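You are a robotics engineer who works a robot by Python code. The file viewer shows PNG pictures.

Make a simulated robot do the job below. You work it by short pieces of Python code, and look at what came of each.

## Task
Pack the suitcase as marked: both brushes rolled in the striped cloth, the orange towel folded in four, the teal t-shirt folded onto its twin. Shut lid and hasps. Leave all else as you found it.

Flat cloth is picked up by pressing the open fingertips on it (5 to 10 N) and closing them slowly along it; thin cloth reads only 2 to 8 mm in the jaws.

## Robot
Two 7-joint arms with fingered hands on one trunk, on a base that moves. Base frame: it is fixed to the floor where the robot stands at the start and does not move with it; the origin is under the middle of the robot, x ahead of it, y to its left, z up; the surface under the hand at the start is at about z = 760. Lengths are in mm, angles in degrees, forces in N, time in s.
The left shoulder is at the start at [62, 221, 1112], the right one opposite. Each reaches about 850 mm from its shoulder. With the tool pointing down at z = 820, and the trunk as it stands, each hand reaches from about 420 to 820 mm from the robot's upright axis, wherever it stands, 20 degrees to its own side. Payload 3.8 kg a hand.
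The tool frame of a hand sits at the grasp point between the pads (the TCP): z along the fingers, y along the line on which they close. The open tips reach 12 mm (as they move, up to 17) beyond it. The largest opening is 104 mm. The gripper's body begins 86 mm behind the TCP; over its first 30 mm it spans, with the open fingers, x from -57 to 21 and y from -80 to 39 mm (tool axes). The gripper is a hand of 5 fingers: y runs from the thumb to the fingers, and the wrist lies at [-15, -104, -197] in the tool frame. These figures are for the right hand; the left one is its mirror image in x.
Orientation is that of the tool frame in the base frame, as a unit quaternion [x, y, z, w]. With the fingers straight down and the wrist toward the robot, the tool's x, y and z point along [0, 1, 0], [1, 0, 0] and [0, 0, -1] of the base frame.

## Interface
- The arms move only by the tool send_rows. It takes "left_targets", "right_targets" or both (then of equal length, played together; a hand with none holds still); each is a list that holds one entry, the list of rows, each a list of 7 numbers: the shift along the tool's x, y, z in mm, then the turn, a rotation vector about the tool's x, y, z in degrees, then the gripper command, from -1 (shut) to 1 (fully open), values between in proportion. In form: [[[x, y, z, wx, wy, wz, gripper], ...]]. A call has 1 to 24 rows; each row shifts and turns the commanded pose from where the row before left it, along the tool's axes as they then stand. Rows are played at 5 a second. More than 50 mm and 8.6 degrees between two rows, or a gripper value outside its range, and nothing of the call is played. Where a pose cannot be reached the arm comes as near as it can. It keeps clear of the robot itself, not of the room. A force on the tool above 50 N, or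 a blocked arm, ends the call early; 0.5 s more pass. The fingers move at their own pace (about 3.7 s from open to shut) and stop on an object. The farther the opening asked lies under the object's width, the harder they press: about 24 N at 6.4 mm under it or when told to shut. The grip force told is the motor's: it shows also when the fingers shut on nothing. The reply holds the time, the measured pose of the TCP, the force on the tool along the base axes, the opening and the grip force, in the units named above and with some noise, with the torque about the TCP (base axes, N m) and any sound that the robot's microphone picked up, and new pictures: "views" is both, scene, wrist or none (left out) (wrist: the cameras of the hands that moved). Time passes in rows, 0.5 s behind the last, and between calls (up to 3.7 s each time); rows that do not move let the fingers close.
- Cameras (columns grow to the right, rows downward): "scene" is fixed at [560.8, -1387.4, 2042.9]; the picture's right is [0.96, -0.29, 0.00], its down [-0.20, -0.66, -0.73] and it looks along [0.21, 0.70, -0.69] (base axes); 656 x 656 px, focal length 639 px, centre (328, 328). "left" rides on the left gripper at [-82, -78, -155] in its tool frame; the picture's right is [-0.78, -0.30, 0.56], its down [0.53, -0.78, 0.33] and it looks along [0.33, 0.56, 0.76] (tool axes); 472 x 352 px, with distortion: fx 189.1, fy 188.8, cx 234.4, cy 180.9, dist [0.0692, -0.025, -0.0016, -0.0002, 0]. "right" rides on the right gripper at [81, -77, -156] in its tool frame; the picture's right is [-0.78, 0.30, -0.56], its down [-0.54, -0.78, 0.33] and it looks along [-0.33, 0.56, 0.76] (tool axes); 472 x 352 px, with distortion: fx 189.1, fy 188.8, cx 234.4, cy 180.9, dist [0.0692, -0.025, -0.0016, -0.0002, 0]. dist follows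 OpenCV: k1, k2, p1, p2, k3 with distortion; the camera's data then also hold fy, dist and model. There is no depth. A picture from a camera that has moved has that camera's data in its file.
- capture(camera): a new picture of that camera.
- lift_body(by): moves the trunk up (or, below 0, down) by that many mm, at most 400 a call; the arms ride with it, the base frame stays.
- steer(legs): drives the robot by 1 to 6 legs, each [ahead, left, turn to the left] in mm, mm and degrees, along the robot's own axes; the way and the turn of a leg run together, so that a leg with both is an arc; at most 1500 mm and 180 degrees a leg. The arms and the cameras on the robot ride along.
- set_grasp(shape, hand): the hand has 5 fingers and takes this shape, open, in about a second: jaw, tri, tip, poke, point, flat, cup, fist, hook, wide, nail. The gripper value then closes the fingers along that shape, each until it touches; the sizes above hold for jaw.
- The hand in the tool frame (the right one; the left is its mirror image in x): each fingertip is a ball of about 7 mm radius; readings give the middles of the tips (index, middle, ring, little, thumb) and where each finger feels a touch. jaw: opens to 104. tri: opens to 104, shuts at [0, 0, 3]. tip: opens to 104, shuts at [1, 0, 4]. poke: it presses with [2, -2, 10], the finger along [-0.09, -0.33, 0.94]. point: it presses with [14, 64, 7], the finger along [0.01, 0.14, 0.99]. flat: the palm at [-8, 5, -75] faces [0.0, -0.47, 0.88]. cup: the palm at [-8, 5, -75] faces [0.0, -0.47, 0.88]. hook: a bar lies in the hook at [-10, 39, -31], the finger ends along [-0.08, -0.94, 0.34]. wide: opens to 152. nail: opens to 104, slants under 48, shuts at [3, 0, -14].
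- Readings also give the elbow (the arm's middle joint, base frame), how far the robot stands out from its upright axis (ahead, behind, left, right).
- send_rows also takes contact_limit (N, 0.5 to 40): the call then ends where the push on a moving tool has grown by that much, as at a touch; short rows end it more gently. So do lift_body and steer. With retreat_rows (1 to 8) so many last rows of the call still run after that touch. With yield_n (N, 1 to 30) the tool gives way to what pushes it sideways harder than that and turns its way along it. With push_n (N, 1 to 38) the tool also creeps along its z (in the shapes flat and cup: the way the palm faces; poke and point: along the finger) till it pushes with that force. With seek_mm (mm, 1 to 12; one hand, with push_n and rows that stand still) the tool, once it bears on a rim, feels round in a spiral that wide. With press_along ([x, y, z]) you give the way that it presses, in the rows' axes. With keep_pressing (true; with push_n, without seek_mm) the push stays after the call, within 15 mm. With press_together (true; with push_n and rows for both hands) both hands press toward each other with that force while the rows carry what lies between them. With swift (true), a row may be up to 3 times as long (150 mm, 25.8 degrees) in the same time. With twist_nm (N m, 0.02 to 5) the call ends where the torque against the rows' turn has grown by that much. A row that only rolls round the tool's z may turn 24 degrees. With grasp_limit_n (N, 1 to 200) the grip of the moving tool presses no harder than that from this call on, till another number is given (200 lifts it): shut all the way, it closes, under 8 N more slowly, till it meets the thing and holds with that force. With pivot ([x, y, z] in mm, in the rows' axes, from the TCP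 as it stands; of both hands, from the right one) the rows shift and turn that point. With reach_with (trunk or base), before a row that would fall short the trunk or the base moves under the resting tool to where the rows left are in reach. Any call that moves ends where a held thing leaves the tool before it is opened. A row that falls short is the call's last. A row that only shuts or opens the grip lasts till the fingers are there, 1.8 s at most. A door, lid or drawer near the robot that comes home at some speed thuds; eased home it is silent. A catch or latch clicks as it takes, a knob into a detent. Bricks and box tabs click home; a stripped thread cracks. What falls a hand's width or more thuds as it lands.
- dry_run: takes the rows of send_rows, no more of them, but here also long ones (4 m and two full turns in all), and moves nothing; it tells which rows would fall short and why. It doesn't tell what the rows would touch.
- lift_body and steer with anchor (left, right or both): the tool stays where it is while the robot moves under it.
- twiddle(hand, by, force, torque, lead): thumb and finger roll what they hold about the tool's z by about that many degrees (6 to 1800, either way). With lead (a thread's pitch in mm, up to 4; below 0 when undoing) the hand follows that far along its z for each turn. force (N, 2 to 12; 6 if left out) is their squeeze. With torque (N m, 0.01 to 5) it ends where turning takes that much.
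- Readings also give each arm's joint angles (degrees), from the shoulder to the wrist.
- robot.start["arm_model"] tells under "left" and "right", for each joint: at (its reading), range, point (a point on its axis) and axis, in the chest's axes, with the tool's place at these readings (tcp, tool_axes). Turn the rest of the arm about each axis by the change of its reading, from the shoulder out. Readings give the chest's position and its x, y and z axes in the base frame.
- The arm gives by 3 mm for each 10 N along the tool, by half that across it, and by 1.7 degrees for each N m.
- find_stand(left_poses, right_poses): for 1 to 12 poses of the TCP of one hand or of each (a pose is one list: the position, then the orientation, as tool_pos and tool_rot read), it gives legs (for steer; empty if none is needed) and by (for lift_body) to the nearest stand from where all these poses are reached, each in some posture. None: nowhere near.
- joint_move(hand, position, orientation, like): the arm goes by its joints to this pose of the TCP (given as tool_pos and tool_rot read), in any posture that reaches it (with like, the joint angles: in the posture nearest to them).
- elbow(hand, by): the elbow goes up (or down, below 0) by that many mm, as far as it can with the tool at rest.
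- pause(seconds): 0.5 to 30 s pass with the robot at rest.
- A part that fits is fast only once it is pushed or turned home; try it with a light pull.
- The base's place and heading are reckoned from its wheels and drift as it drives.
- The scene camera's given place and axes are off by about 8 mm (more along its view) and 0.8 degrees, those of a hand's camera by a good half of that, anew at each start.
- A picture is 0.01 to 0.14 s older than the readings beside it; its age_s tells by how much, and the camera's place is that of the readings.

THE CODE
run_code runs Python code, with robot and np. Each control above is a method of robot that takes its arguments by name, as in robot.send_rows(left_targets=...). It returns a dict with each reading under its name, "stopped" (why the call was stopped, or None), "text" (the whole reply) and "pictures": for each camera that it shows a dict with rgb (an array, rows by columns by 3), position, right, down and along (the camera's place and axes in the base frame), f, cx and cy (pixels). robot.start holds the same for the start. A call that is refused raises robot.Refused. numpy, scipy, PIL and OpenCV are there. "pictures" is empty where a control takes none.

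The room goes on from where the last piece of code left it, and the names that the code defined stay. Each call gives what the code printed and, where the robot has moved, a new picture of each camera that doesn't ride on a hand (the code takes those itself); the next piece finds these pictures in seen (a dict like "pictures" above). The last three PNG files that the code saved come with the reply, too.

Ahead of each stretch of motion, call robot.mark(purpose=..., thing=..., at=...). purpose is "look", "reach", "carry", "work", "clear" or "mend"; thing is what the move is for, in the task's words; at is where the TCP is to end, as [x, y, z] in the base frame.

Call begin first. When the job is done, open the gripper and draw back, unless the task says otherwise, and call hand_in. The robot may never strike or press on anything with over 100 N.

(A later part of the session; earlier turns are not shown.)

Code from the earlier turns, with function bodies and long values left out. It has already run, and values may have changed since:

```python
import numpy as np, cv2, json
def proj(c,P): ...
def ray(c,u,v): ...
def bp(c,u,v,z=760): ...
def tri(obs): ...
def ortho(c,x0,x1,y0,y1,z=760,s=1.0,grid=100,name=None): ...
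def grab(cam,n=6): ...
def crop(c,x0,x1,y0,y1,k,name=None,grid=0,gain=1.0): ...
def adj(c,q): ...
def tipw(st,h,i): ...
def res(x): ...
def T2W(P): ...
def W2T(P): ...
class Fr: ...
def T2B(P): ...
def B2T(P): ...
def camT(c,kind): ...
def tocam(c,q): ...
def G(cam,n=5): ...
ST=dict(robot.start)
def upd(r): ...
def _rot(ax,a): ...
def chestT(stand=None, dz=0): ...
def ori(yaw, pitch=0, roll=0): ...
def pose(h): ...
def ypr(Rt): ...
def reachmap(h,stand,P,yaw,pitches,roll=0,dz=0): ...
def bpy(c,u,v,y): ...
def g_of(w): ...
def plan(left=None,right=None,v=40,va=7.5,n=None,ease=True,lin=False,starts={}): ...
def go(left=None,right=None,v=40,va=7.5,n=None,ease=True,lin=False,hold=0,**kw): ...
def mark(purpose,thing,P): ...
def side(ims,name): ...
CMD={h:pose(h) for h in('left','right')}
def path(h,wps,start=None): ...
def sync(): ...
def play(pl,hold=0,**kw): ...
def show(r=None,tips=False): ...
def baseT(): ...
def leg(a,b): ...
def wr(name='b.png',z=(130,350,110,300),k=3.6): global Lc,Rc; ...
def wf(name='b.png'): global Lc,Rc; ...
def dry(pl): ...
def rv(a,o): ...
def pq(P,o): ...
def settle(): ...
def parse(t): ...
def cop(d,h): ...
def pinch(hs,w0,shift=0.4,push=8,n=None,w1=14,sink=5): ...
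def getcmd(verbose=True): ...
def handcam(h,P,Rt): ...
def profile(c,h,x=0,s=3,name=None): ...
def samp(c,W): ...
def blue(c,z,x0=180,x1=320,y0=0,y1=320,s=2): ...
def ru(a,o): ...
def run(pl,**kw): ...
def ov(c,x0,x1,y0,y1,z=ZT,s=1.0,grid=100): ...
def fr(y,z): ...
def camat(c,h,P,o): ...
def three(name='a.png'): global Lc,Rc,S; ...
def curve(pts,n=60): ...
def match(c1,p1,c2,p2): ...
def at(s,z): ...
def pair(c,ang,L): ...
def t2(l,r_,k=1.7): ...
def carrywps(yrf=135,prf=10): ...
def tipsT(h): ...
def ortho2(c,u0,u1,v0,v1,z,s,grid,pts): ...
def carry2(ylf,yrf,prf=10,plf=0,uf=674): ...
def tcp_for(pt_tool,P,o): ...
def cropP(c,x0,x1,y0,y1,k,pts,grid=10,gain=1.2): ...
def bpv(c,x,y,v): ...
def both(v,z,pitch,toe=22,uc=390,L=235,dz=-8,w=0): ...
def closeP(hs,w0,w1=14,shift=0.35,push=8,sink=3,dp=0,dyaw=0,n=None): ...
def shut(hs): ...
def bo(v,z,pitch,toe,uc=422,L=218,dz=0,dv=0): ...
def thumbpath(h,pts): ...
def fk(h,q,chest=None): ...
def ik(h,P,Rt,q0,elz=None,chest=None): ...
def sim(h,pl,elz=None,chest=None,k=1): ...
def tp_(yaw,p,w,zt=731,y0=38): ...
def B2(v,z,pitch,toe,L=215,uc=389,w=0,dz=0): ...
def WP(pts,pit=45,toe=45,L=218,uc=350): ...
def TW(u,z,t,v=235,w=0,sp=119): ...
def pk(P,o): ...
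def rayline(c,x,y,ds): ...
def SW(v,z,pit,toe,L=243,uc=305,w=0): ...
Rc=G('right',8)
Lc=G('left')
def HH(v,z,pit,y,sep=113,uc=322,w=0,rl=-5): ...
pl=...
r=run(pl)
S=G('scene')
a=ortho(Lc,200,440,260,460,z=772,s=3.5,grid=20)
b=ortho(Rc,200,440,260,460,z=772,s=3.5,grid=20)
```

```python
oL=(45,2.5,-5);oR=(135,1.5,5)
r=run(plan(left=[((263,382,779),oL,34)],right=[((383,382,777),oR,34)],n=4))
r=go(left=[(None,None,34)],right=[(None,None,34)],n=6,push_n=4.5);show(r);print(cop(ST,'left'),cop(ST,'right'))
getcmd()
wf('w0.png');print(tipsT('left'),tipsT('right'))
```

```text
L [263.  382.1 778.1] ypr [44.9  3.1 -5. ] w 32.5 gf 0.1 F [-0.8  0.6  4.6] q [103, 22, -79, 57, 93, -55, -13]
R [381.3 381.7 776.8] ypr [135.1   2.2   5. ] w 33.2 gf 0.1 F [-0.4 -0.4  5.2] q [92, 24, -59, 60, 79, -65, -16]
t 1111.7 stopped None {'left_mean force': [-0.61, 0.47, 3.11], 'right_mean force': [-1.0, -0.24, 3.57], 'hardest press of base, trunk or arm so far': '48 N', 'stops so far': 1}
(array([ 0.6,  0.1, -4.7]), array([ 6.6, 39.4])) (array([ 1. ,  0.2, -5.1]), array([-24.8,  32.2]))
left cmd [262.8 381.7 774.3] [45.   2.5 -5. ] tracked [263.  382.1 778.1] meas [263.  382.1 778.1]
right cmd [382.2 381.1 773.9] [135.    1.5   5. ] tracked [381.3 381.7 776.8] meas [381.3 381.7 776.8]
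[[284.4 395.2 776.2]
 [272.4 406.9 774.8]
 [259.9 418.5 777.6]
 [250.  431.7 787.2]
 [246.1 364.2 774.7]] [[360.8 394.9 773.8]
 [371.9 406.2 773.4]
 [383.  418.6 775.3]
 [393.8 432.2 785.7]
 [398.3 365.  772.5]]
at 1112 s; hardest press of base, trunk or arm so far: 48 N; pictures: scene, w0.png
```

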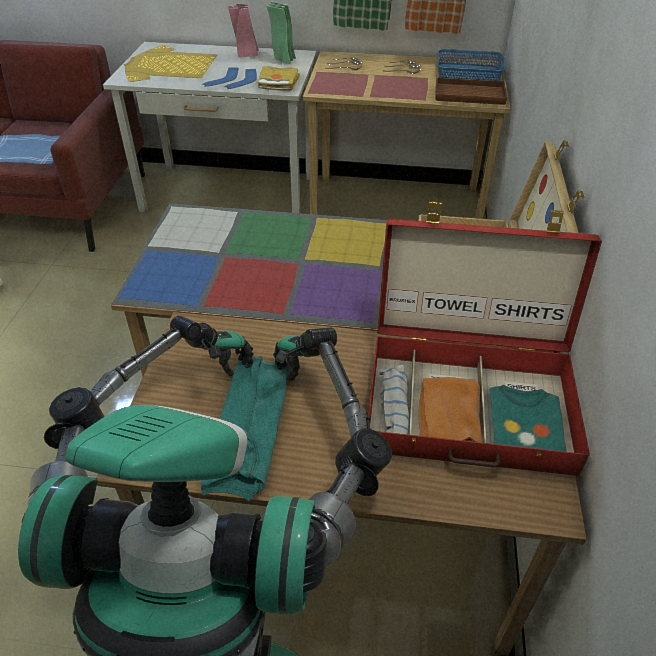

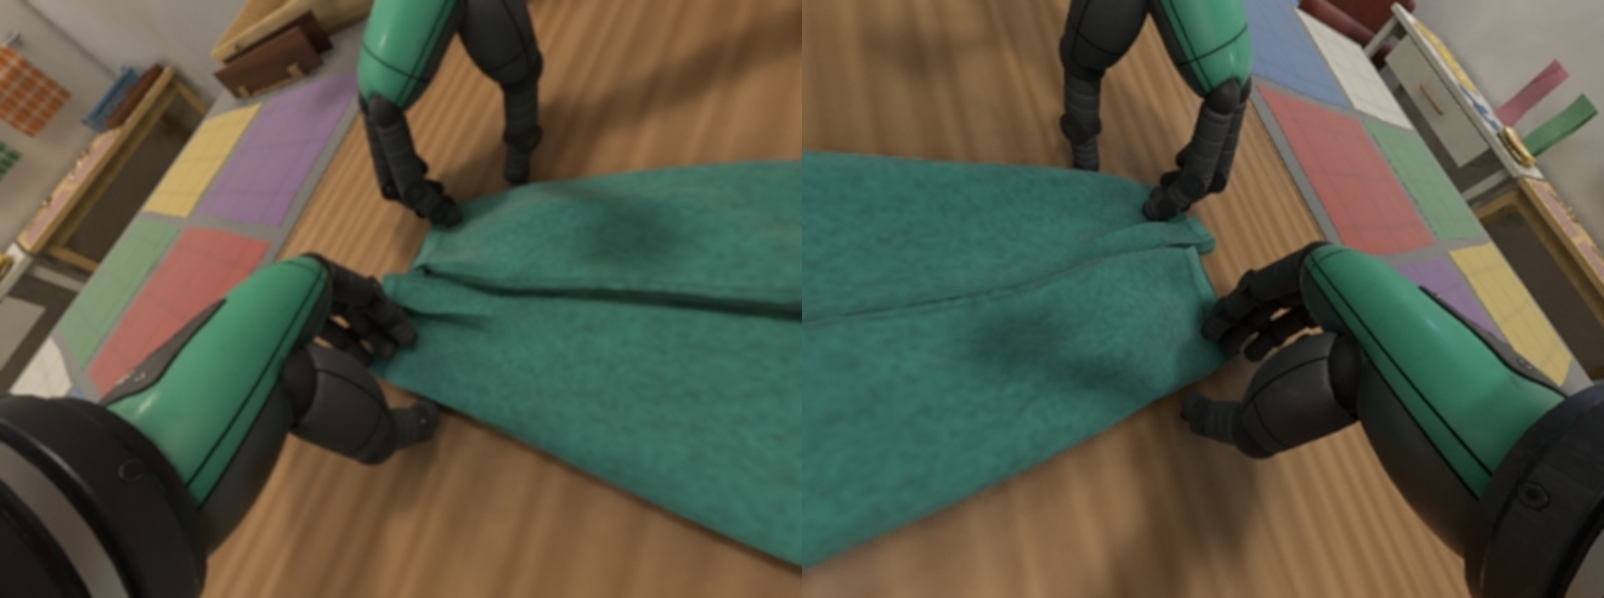

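```python
PL=CMD['left'][0];PR=CMD['right'][0]
yL=np.array([.707,.707,0]);yR=np.array([-.707,.707,0])
r=go(left=[(PL+yL*2.5,(45,5.5,-5),25),(PL+yL*8,(45,8,-5),8)],right=[(PR+yR*2.5,(135,5.5,5),25),(PR+yR*8,(135,8,5),8)],n=9,ease=False,push_n=3.5);show(r)
getcmd(False)
r=go(left=[(None,None,0)],right=[(None,None,0)],n=1,hold=2);show(r);print(ST['left_fingertips'],ST['right_fingertips'])
getcmd()
wf('w0.png')
side([crop(Lc,180,360,60,280,4.5,gain=1.5),crop(Rc,120,300,60,280,4.5,gain=1.5)],'c.png')
```

```text
L [269.4 387.7 776.1] ypr [44.9  8.3 -5. ] w 10.2 gf 15.5 F [-1.4 -1.1  3. ] q [100, 24, -78, 60, 92, -49, -13]
R [376.6 386.7 774.2] ypr [134.9   8.1   4.8] w 10.5 gf 17.9 F [ 0.  -1.1  2.2] q [89, 26, -57, 64, 79, -59, -16]
t 1114.0 stopped None {'hardest press of base, trunk or arm so far': '48 N', 'stops so far': 1}
!! off by left [2.3 0.6 2.7]
!! off by right [-0.4  0.9  2.6]
L [270.  387.7 777. ] ypr [44.8  8.3 -5.1] w 2.8 gf 23.7 F [-0.4 -1.3  3.9] q [100, 24, -78, 60, 92, -49, -13]
R [377.  386.9 774.2] ypr [134.9   8.1   4.8] w 1.9 gf 23.9 F [ 0.3 -0.4  2.9] q [89, 26, -57, 64, 79, -59, -16]
t 1116.3 stopped None {'left_mean force': [-0.74, 0.17, 3.85], 'right_mean force': [-0.5, -0.4, 2.92], 'hardest press of base, trunk or arm so far': '48 N', 'stops so far': 1}
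[[-4.9, 9.7, 3.7], [9.6, 6.5, 2.0], [28.4, 3.2, 0.3], [43.2, 6.0, -12.4], [0.9, -3.1, 1.4]] [[6.7, 10.7, 4.5], [-11.3, 4.4, 1.7], [-27.6, 3.1, 0.3], [-42.7, 6.5, -12.2], [-0.4, -0.2, 0.4]]
left cmd [269.1 387.7 774.1] [45.  8. -5.] tracked [267.7 387.1 774.3] meas [270.  387.7 777. ]
right cmd [376.7 387.5 772.4] [135.   8.   5.] tracked [377.4 386.  771.6] meas [377.  386.9 774.2]
at 1116 s; hardest press of base, trunk or arm so far: 48 N; pictures: scene, w0.png, c.png
```

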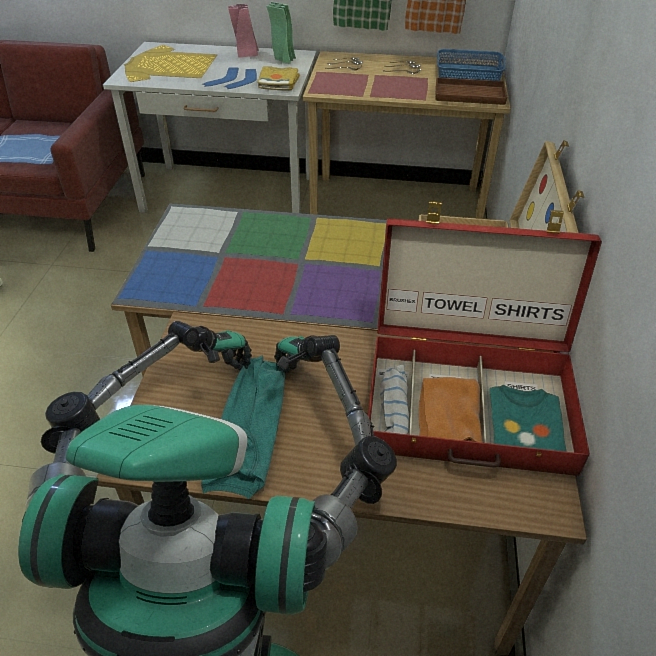

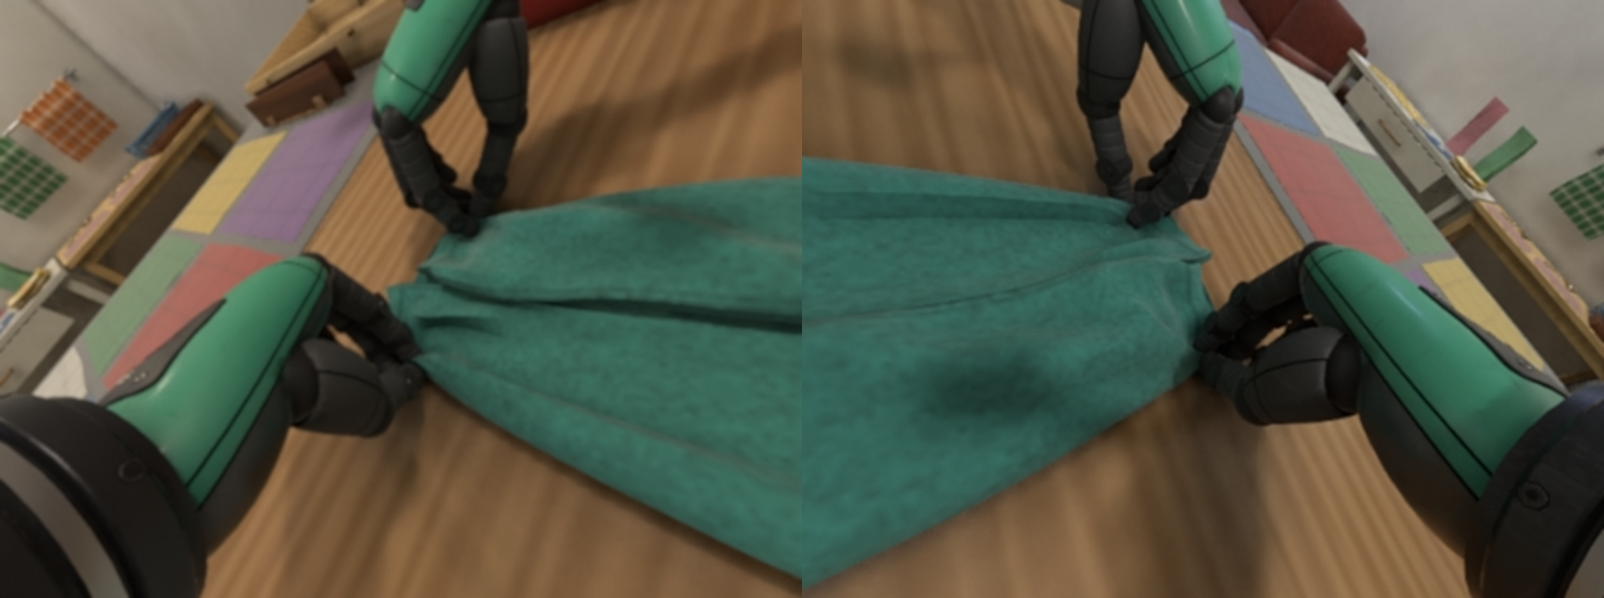

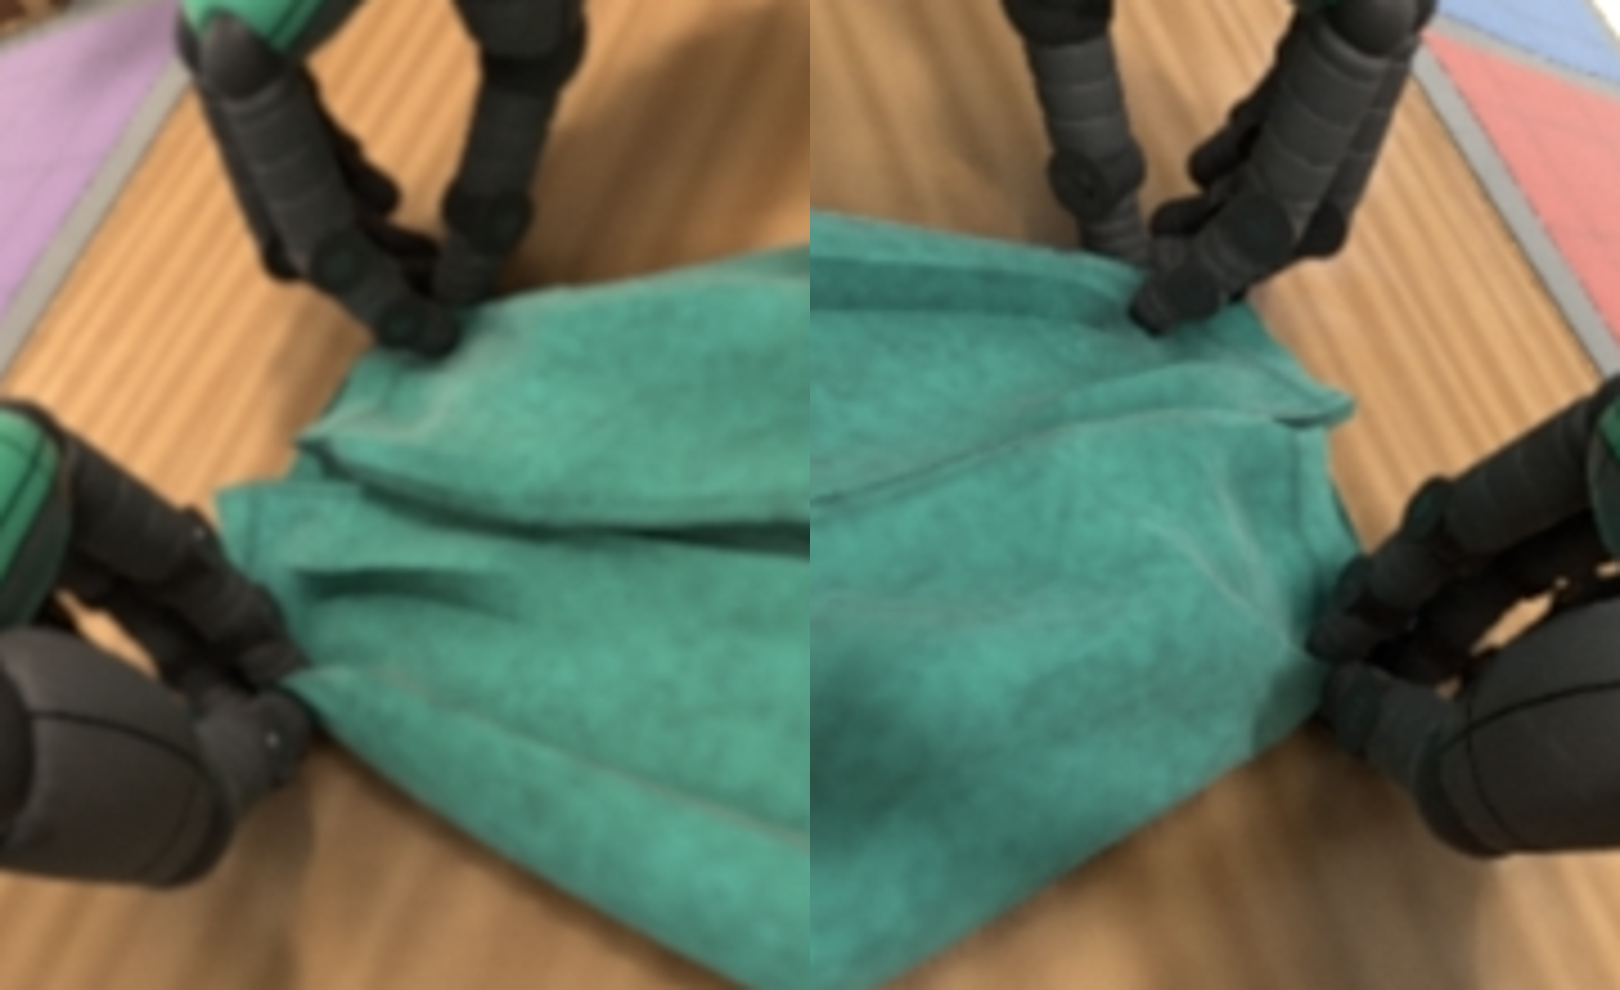

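```python
mark('work','teal t-shirt',(270,35,820))
r=run(plan(left=[((269,383,797),(45,6,-5),0)],right=[((377,383,795),(135,6,5),0)],n=4));show(r)
wf('w0.png')
side([crop(Lc,180,360,60,280,4.5,gain=1.5),crop(Rc,120,300,60,280,4.5,gain=1.5)],'c.png')
```

```text
L [269.  383.3 798. ] ypr [45.   6.1 -5. ] w 2.8 gf 24.2 F [-0.6 -0.5 -0.2] q [103, 23, -77, 60, 92, -53, -11]
R [376.2 382.8 795.3] ypr [134.8   6.    5.1] w 1.6 gf 23.7 F [-0.6 -0.9 -0.8] q [92, 26, -57, 64, 78, -63, -14]
t 1117.6 stopped None {'hardest press of base, trunk or arm so far': '48 N', 'stops so far': 1}
at 1118 s; hardest press of base, trunk or arm so far: 48 N; pictures: scene, w0.png, c.png
```

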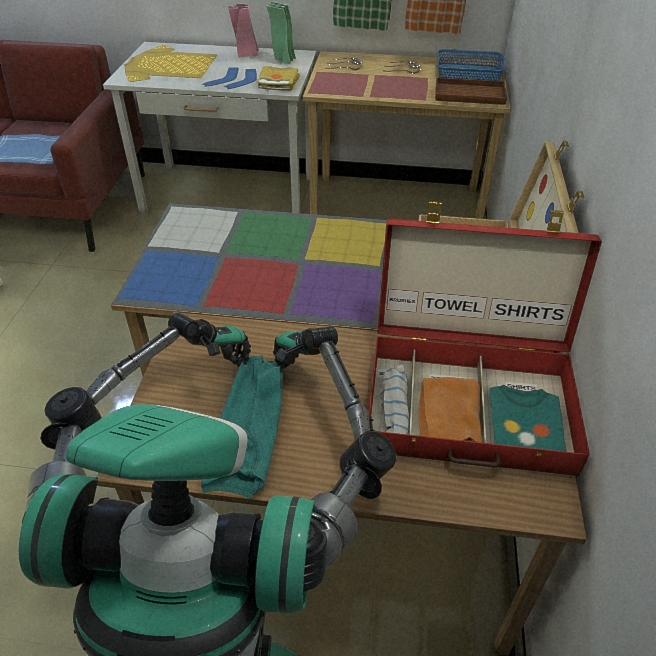

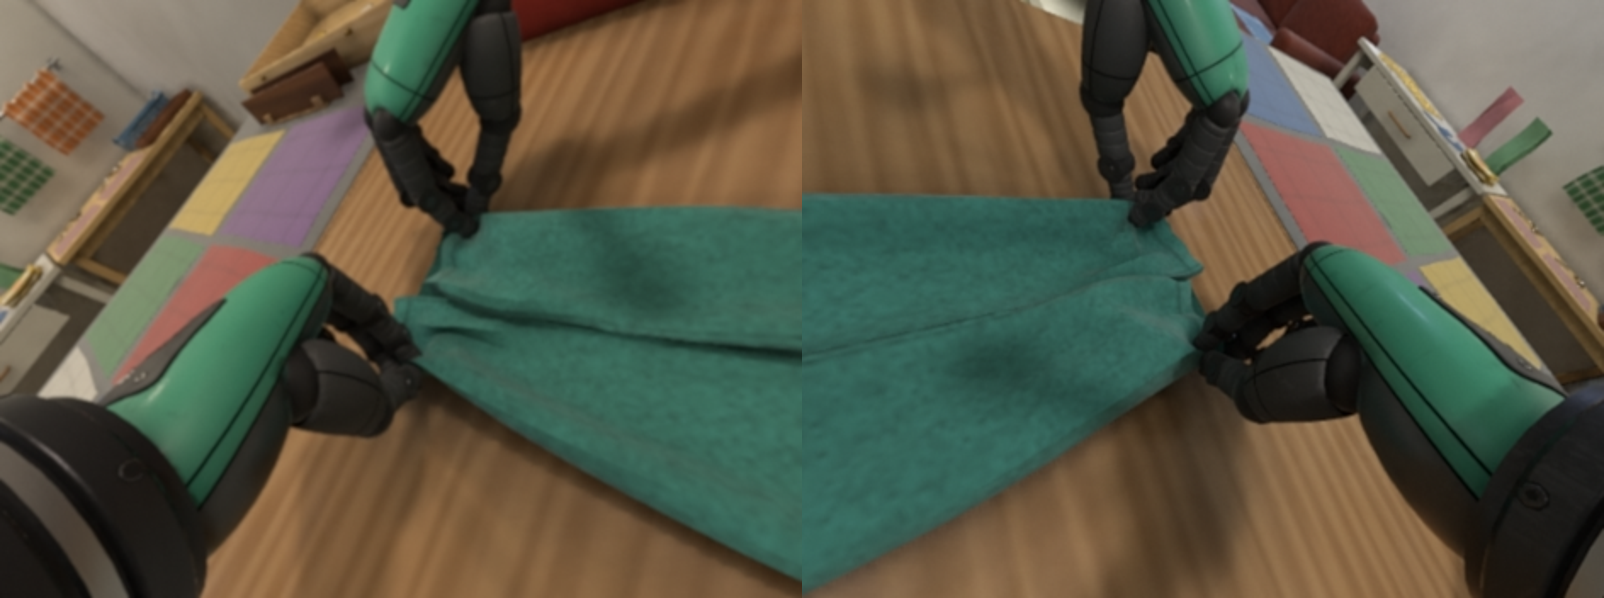

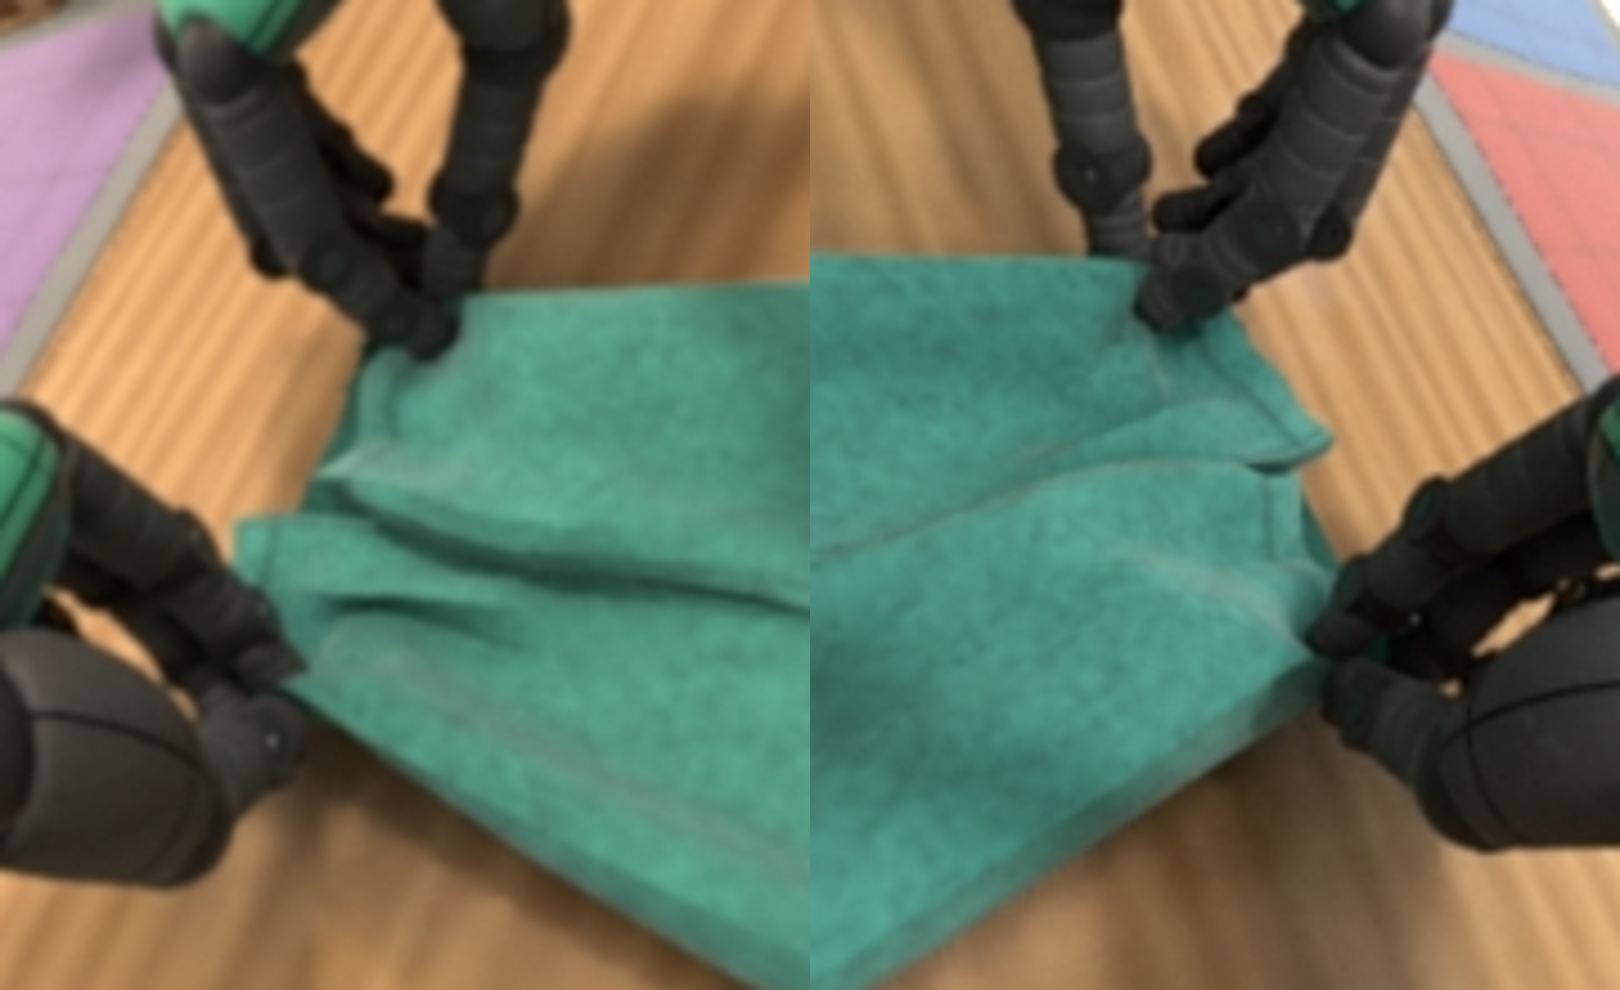

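```python
def HH(v,z,pit,y,sep=110,uc=323,w=0,rl=-5,dz=-3): return ((uc-sep/2,v,z),(y,pit,rl),w),((uc+sep/2,v,z+dz),(180-y,pit,-rl),w)
W=[HH(350,850,5,42),HH(290,905,5,38,rl=0),HH(205,928,6,32,rl=5),HH(130,903,6,26,rl=5),HH(78,865,6,22,rl=2),HH(46,828,6,20,rl=0)]
pl=plan(left=[w[0] for w in W],right=[w[1] for w in W],v=30)
print(dry(pl));sim('left',pl,k=4);sim('right',pl,k=4)
r=run(pl);show(r)
S=G('scene');wf('w0.png')
crop(S,170,340,370,510,6,'s.png',grid=10,gain=1.3)
```

```text
every row is in reach
0 [104, 24, -77, 62, 92, -55, -11] 0.0 [-12.  32. 962.]
4 [112, 34, -76, 84, 92, -63, -2] 0.0 [-58.  12. 999.]
8 [114, 46, -73, 110, 91, -65, 6] 0.0 [-109.  -25. 1010.]
12 [109, 57, -73, 131, 92, -60, 8] 0.0 [-148.  -65.  991.]
15 [103, 63, -77, 140, 88, -54, 8] 0.0 [-164.  -88.  973.]
0 [92, 26, -57, 66, 79, -65, -14] 0.0 [632.  26. 918.]
4 [96, 35, -54, 86, 81, -75, -5] 0.0 [673.  11. 943.]
8 [95, 47, -50, 113, 84, -77, 1] 0.0 [723. -25. 946.]
12 [84, 60, -47, 133, 89, -70, 2] 0.0 [767. -80. 931.]
15 [75, 68, -49, 142, 89, -62, 0] 0.0 [ 788. -119.  927.]
L [267.9  46.1 828.2] ypr [20.1  5.8  0.2] w 2.8 gf 23.8 F [-0.5 -0.1 -0.3] q [103, 63, -77, 140, 88, -54, 8]
R [378.1  46.1 825.1] ypr [160.1   6.2  -0. ] w 1.6 gf 24.0 F [-0.6 -0.7 -0.2] q [74, 68, -47, 142, 89, -62, 0]
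t 1121.4 stopped None {'hardest press of base, trunk or arm so far': '48 N', 'stops so far': 1}
at 1121 s; hardest press of base, trunk or arm so far: 48 N; pictures: scene, w0.png, s.png
```

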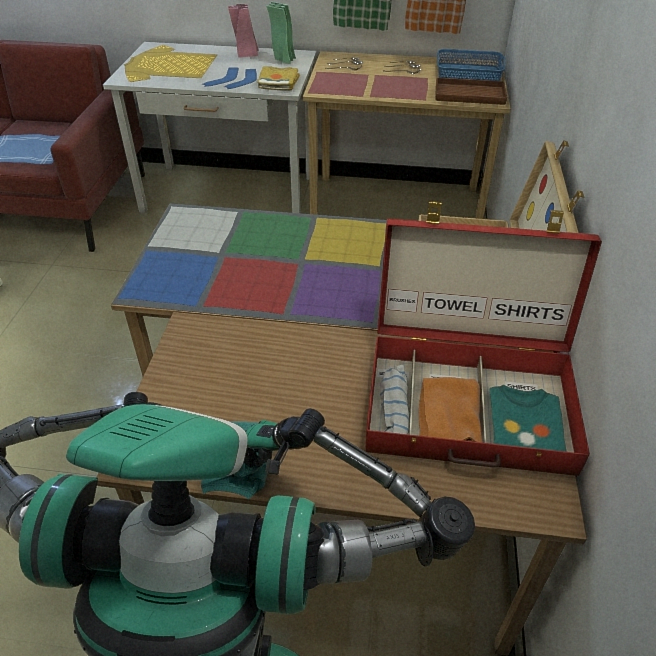

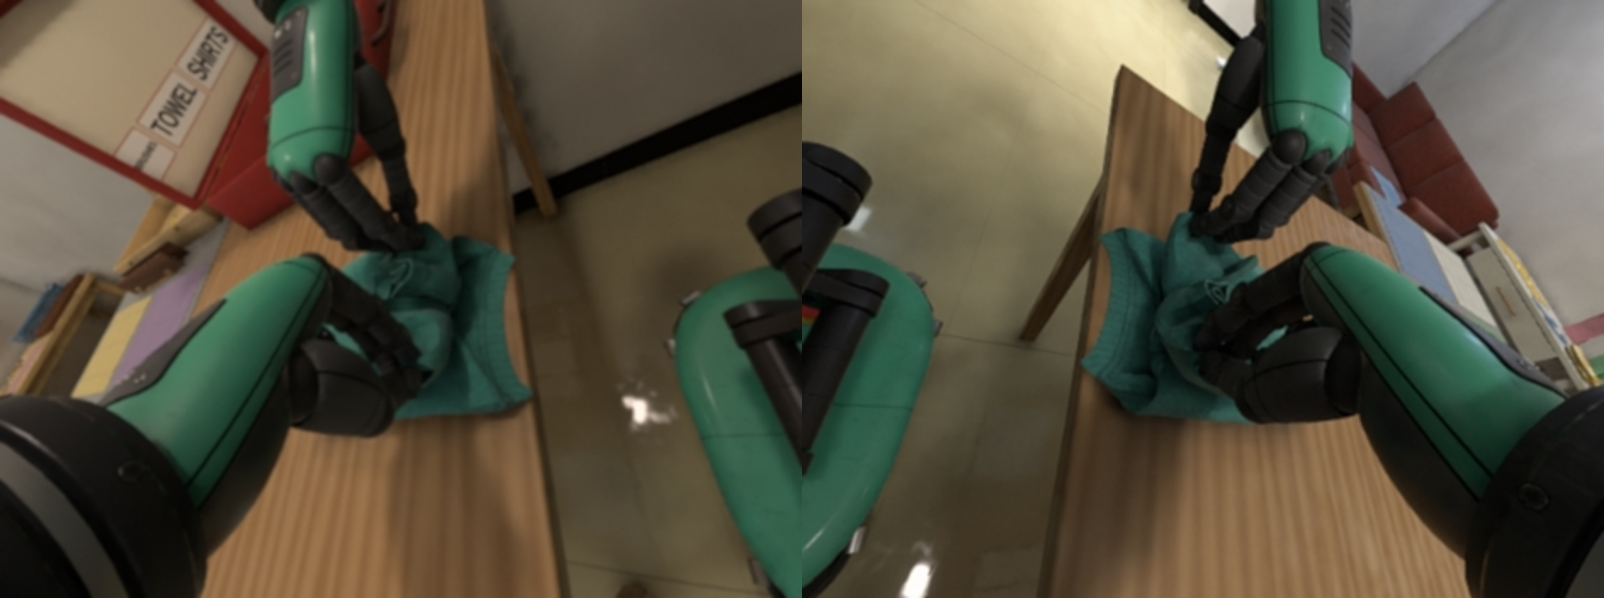

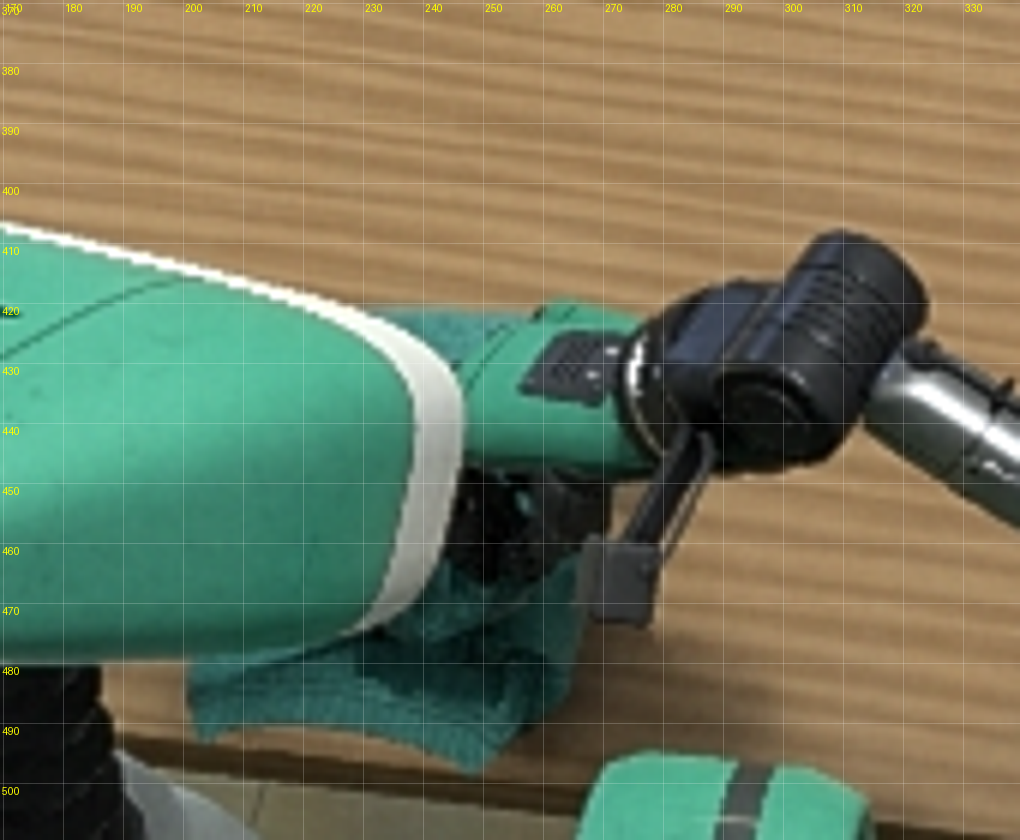

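```python
for z in (780,790,800): print(bp(S,240,421,z),bp(S,253,422,z))
print(bp(S,203,492,768),bp(S,248,498,768))
Lc=G('left',8);Rc=G('right',8)
side([crop(Lc,180,330,110,270,6,gain=1.8,grid=20),crop(Rc,150,300,110,270,6,gain=1.8,grid=20)],'c.png')
```

```text
[301.1 200.5 780. ] [333.9 201.8 780. ]
[303.8 192.8 790. ] [336.4 194.1 790. ]
[306.5 185.2 800. ] [338.8 186.5 800. ]
[261.4  -2.4 768. ] [366.8  -3.8 768. ]
at 1121 s; hardest press of base, trunk or arm so far: 48 N; pictures: c.png
```

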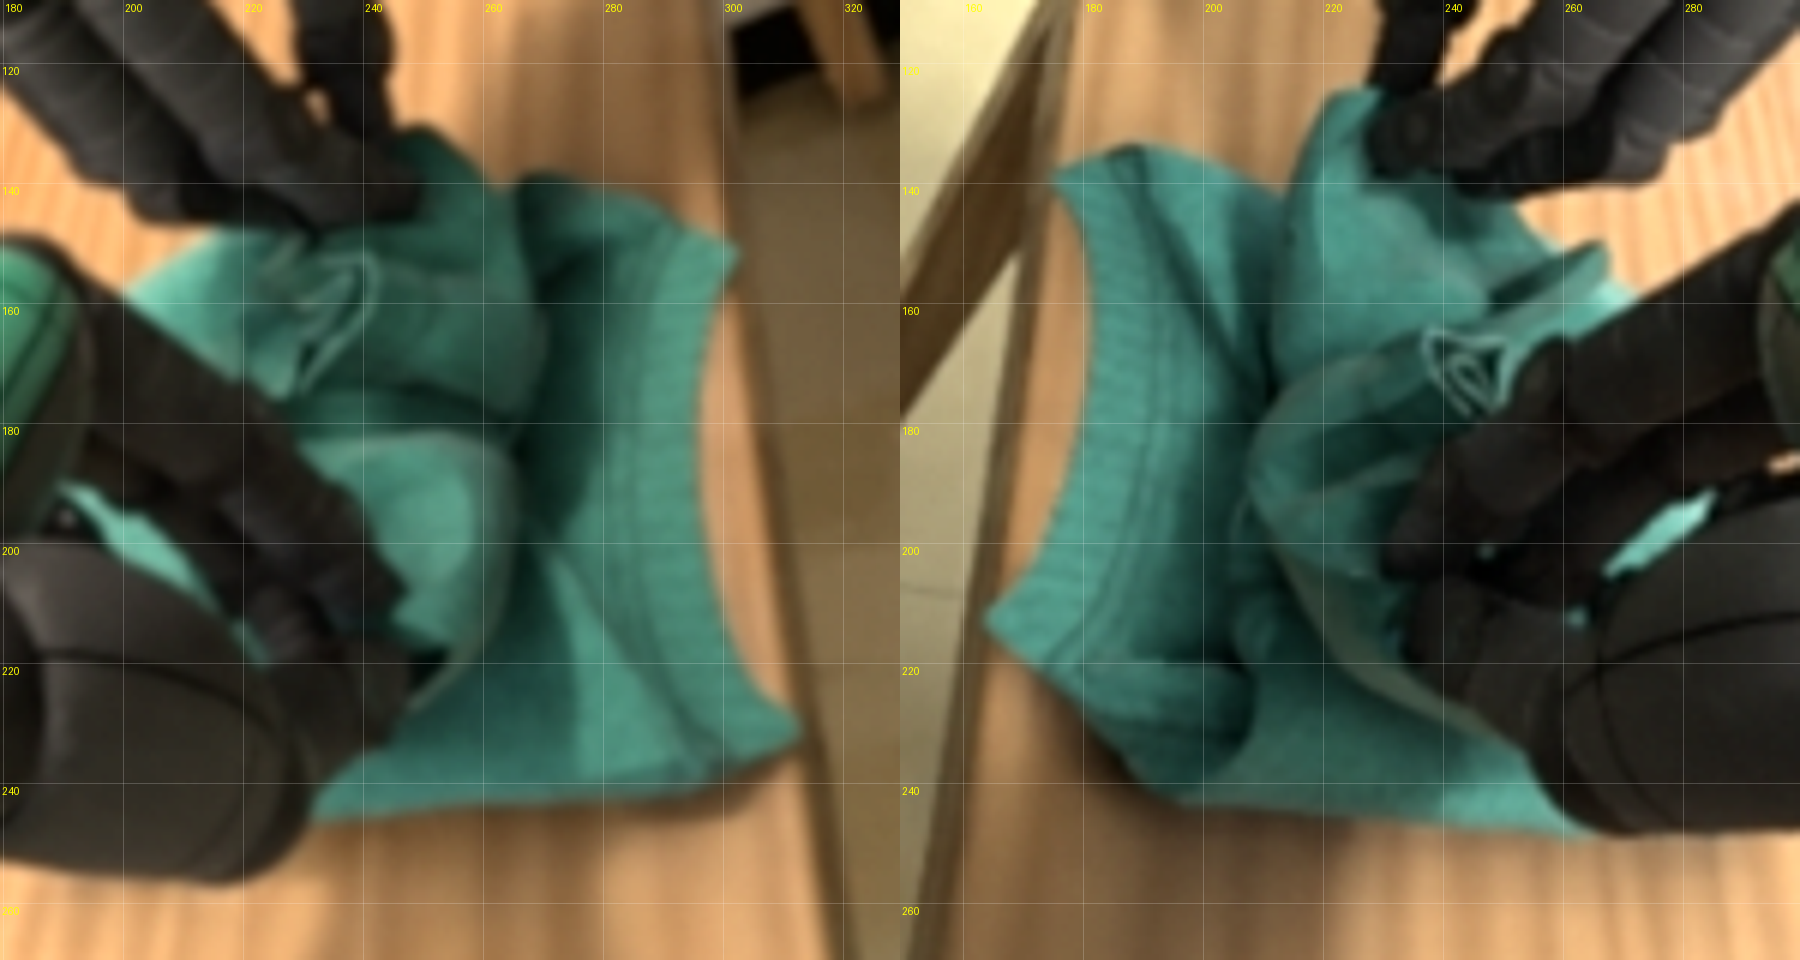

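```python
mark('clear','teal t-shirt',(250,10,870))
W=[HH(40,826,5,20,sep=116,w=8,rl=-2),HH(22,821,2,20,sep=128,w=18,rl=-8),HH(-2,818,0,20,sep=136,w=26,rl=-16)]
pl=plan(left=[w[0] for w in W],right=[w[1] for w in W],n=9,ease=False)
sim('left',pl,k=4);sim('right',pl,k=4)
r=run(pl);show(r)
W=[HH(0,845,0,20,sep=150,w=30,rl=-16),HH(40,880,0,22,sep=190,w=36,rl=-5)]
pl=plan(left=[w[0] for w in W],right=[w[1] for w in W],n=5)
r=run(pl);show(r)
S=G('scene');wf('w0.png')
crop(S,170,340,370,510,6,'s.png',grid=10,gain=1.3)
```

```text
0 [103, 63, -77, 140, 90, -55, 7] 0.0 [-165.  -89.  972.]
4 [102, 64, -77, 139, 97, -57, 6] 0.0 [-166.  -92.  970.]
8 [101, 65, -76, 139, 104, -58, 5] 0.0 [-169.  -98.  967.]
0 [74, 68, -47, 142, 90, -63, 0] 0.0 [ 788. -121.  925.]
4 [73, 69, -47, 141, 97, -66, 0] 0.0 [ 790. -123.  925.]
8 [72, 70, -47, 141, 103, -67, 0] 0.0 [ 793. -130.  926.]
L [254.4  -1.3 818.9] ypr [ 20.    0.3 -15.8] w 24.8 gf 0.1 F [-0.2  0.   0. ] q [100, 65, -76, 139, 104, -58, 5]
R [390.9  -1.7 815.7] ypr [159.8  -0.   15.7] w 24.5 gf 0.1 F [-0.6 -0.6 -0.3] q [73, 70, -48, 141, 103, -66, 0]
t 1123.6 stopped None {'hardest press of base, trunk or arm so far': '48 N', 'stops so far': 1}
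L [227.4  41.1 880.7] ypr [21.8  0.1 -5.2] w 34.7 gf 0.0 F [-0.4 -0.2 -0.2] q [109, 66, -70, 135, 106, -66, 4]
R [418.3  40.4 877.3] ypr [157.9   0.1   5. ] w 34.4 gf 0.0 F [-0.6 -0.9 -0.7] q [81, 70, -42, 137, 104, -74, 0]
t 1125.6 stopped None {'hardest press of base, trunk or arm so far': '48 N', 'stops so far': 1}
at 1126 s; hardest press of base, trunk or arm so far: 48 N; pictures: scene, w0.png, s.png
```

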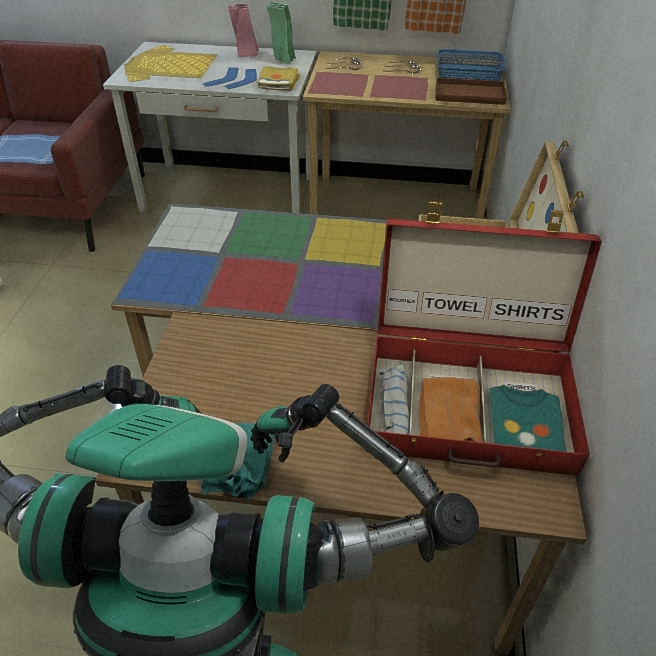

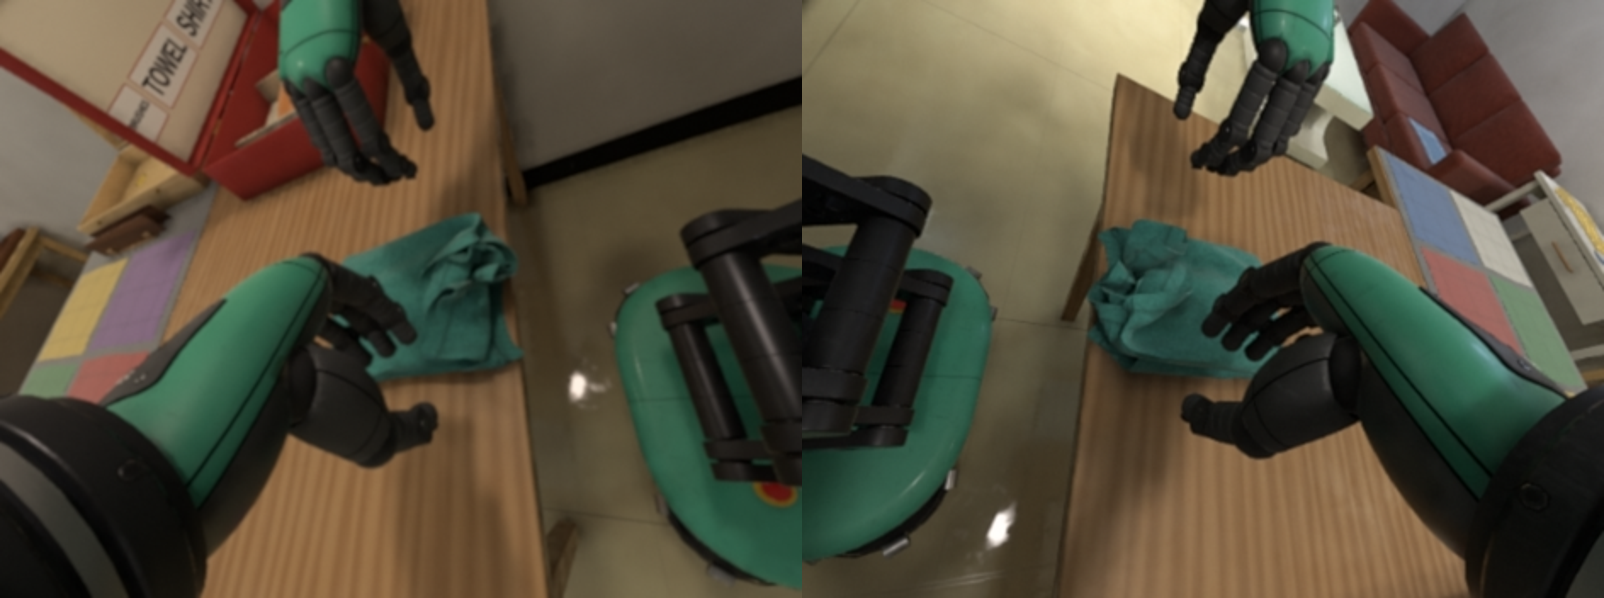

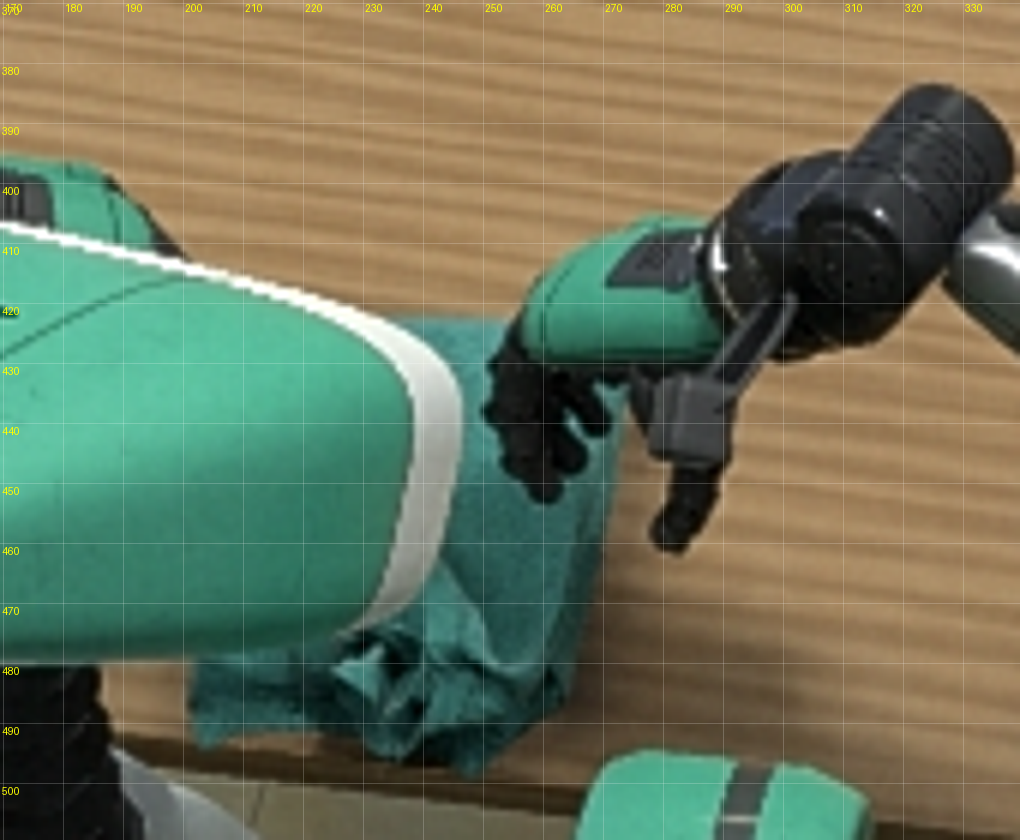

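```python
Lc=G('left',12);Rc=G('right',12)
side([crop(Lc,200,320,110,240,7.5,gain=1.9,grid=20),crop(Rc,155,275,110,240,7.5,gain=1.9,grid=20)],'c.png')
a=ortho(Lc,200,440,-40,220,z=790,s=3.5,grid=20)
b=ortho(Rc,200,440,-40,220,z=790,s=3.5,grid=20)
side([a,b],'o.png')
```

```text
at 1126 s; hardest press of base, trunk or arm so far: 48 N; pictures: c.png, o.png
```

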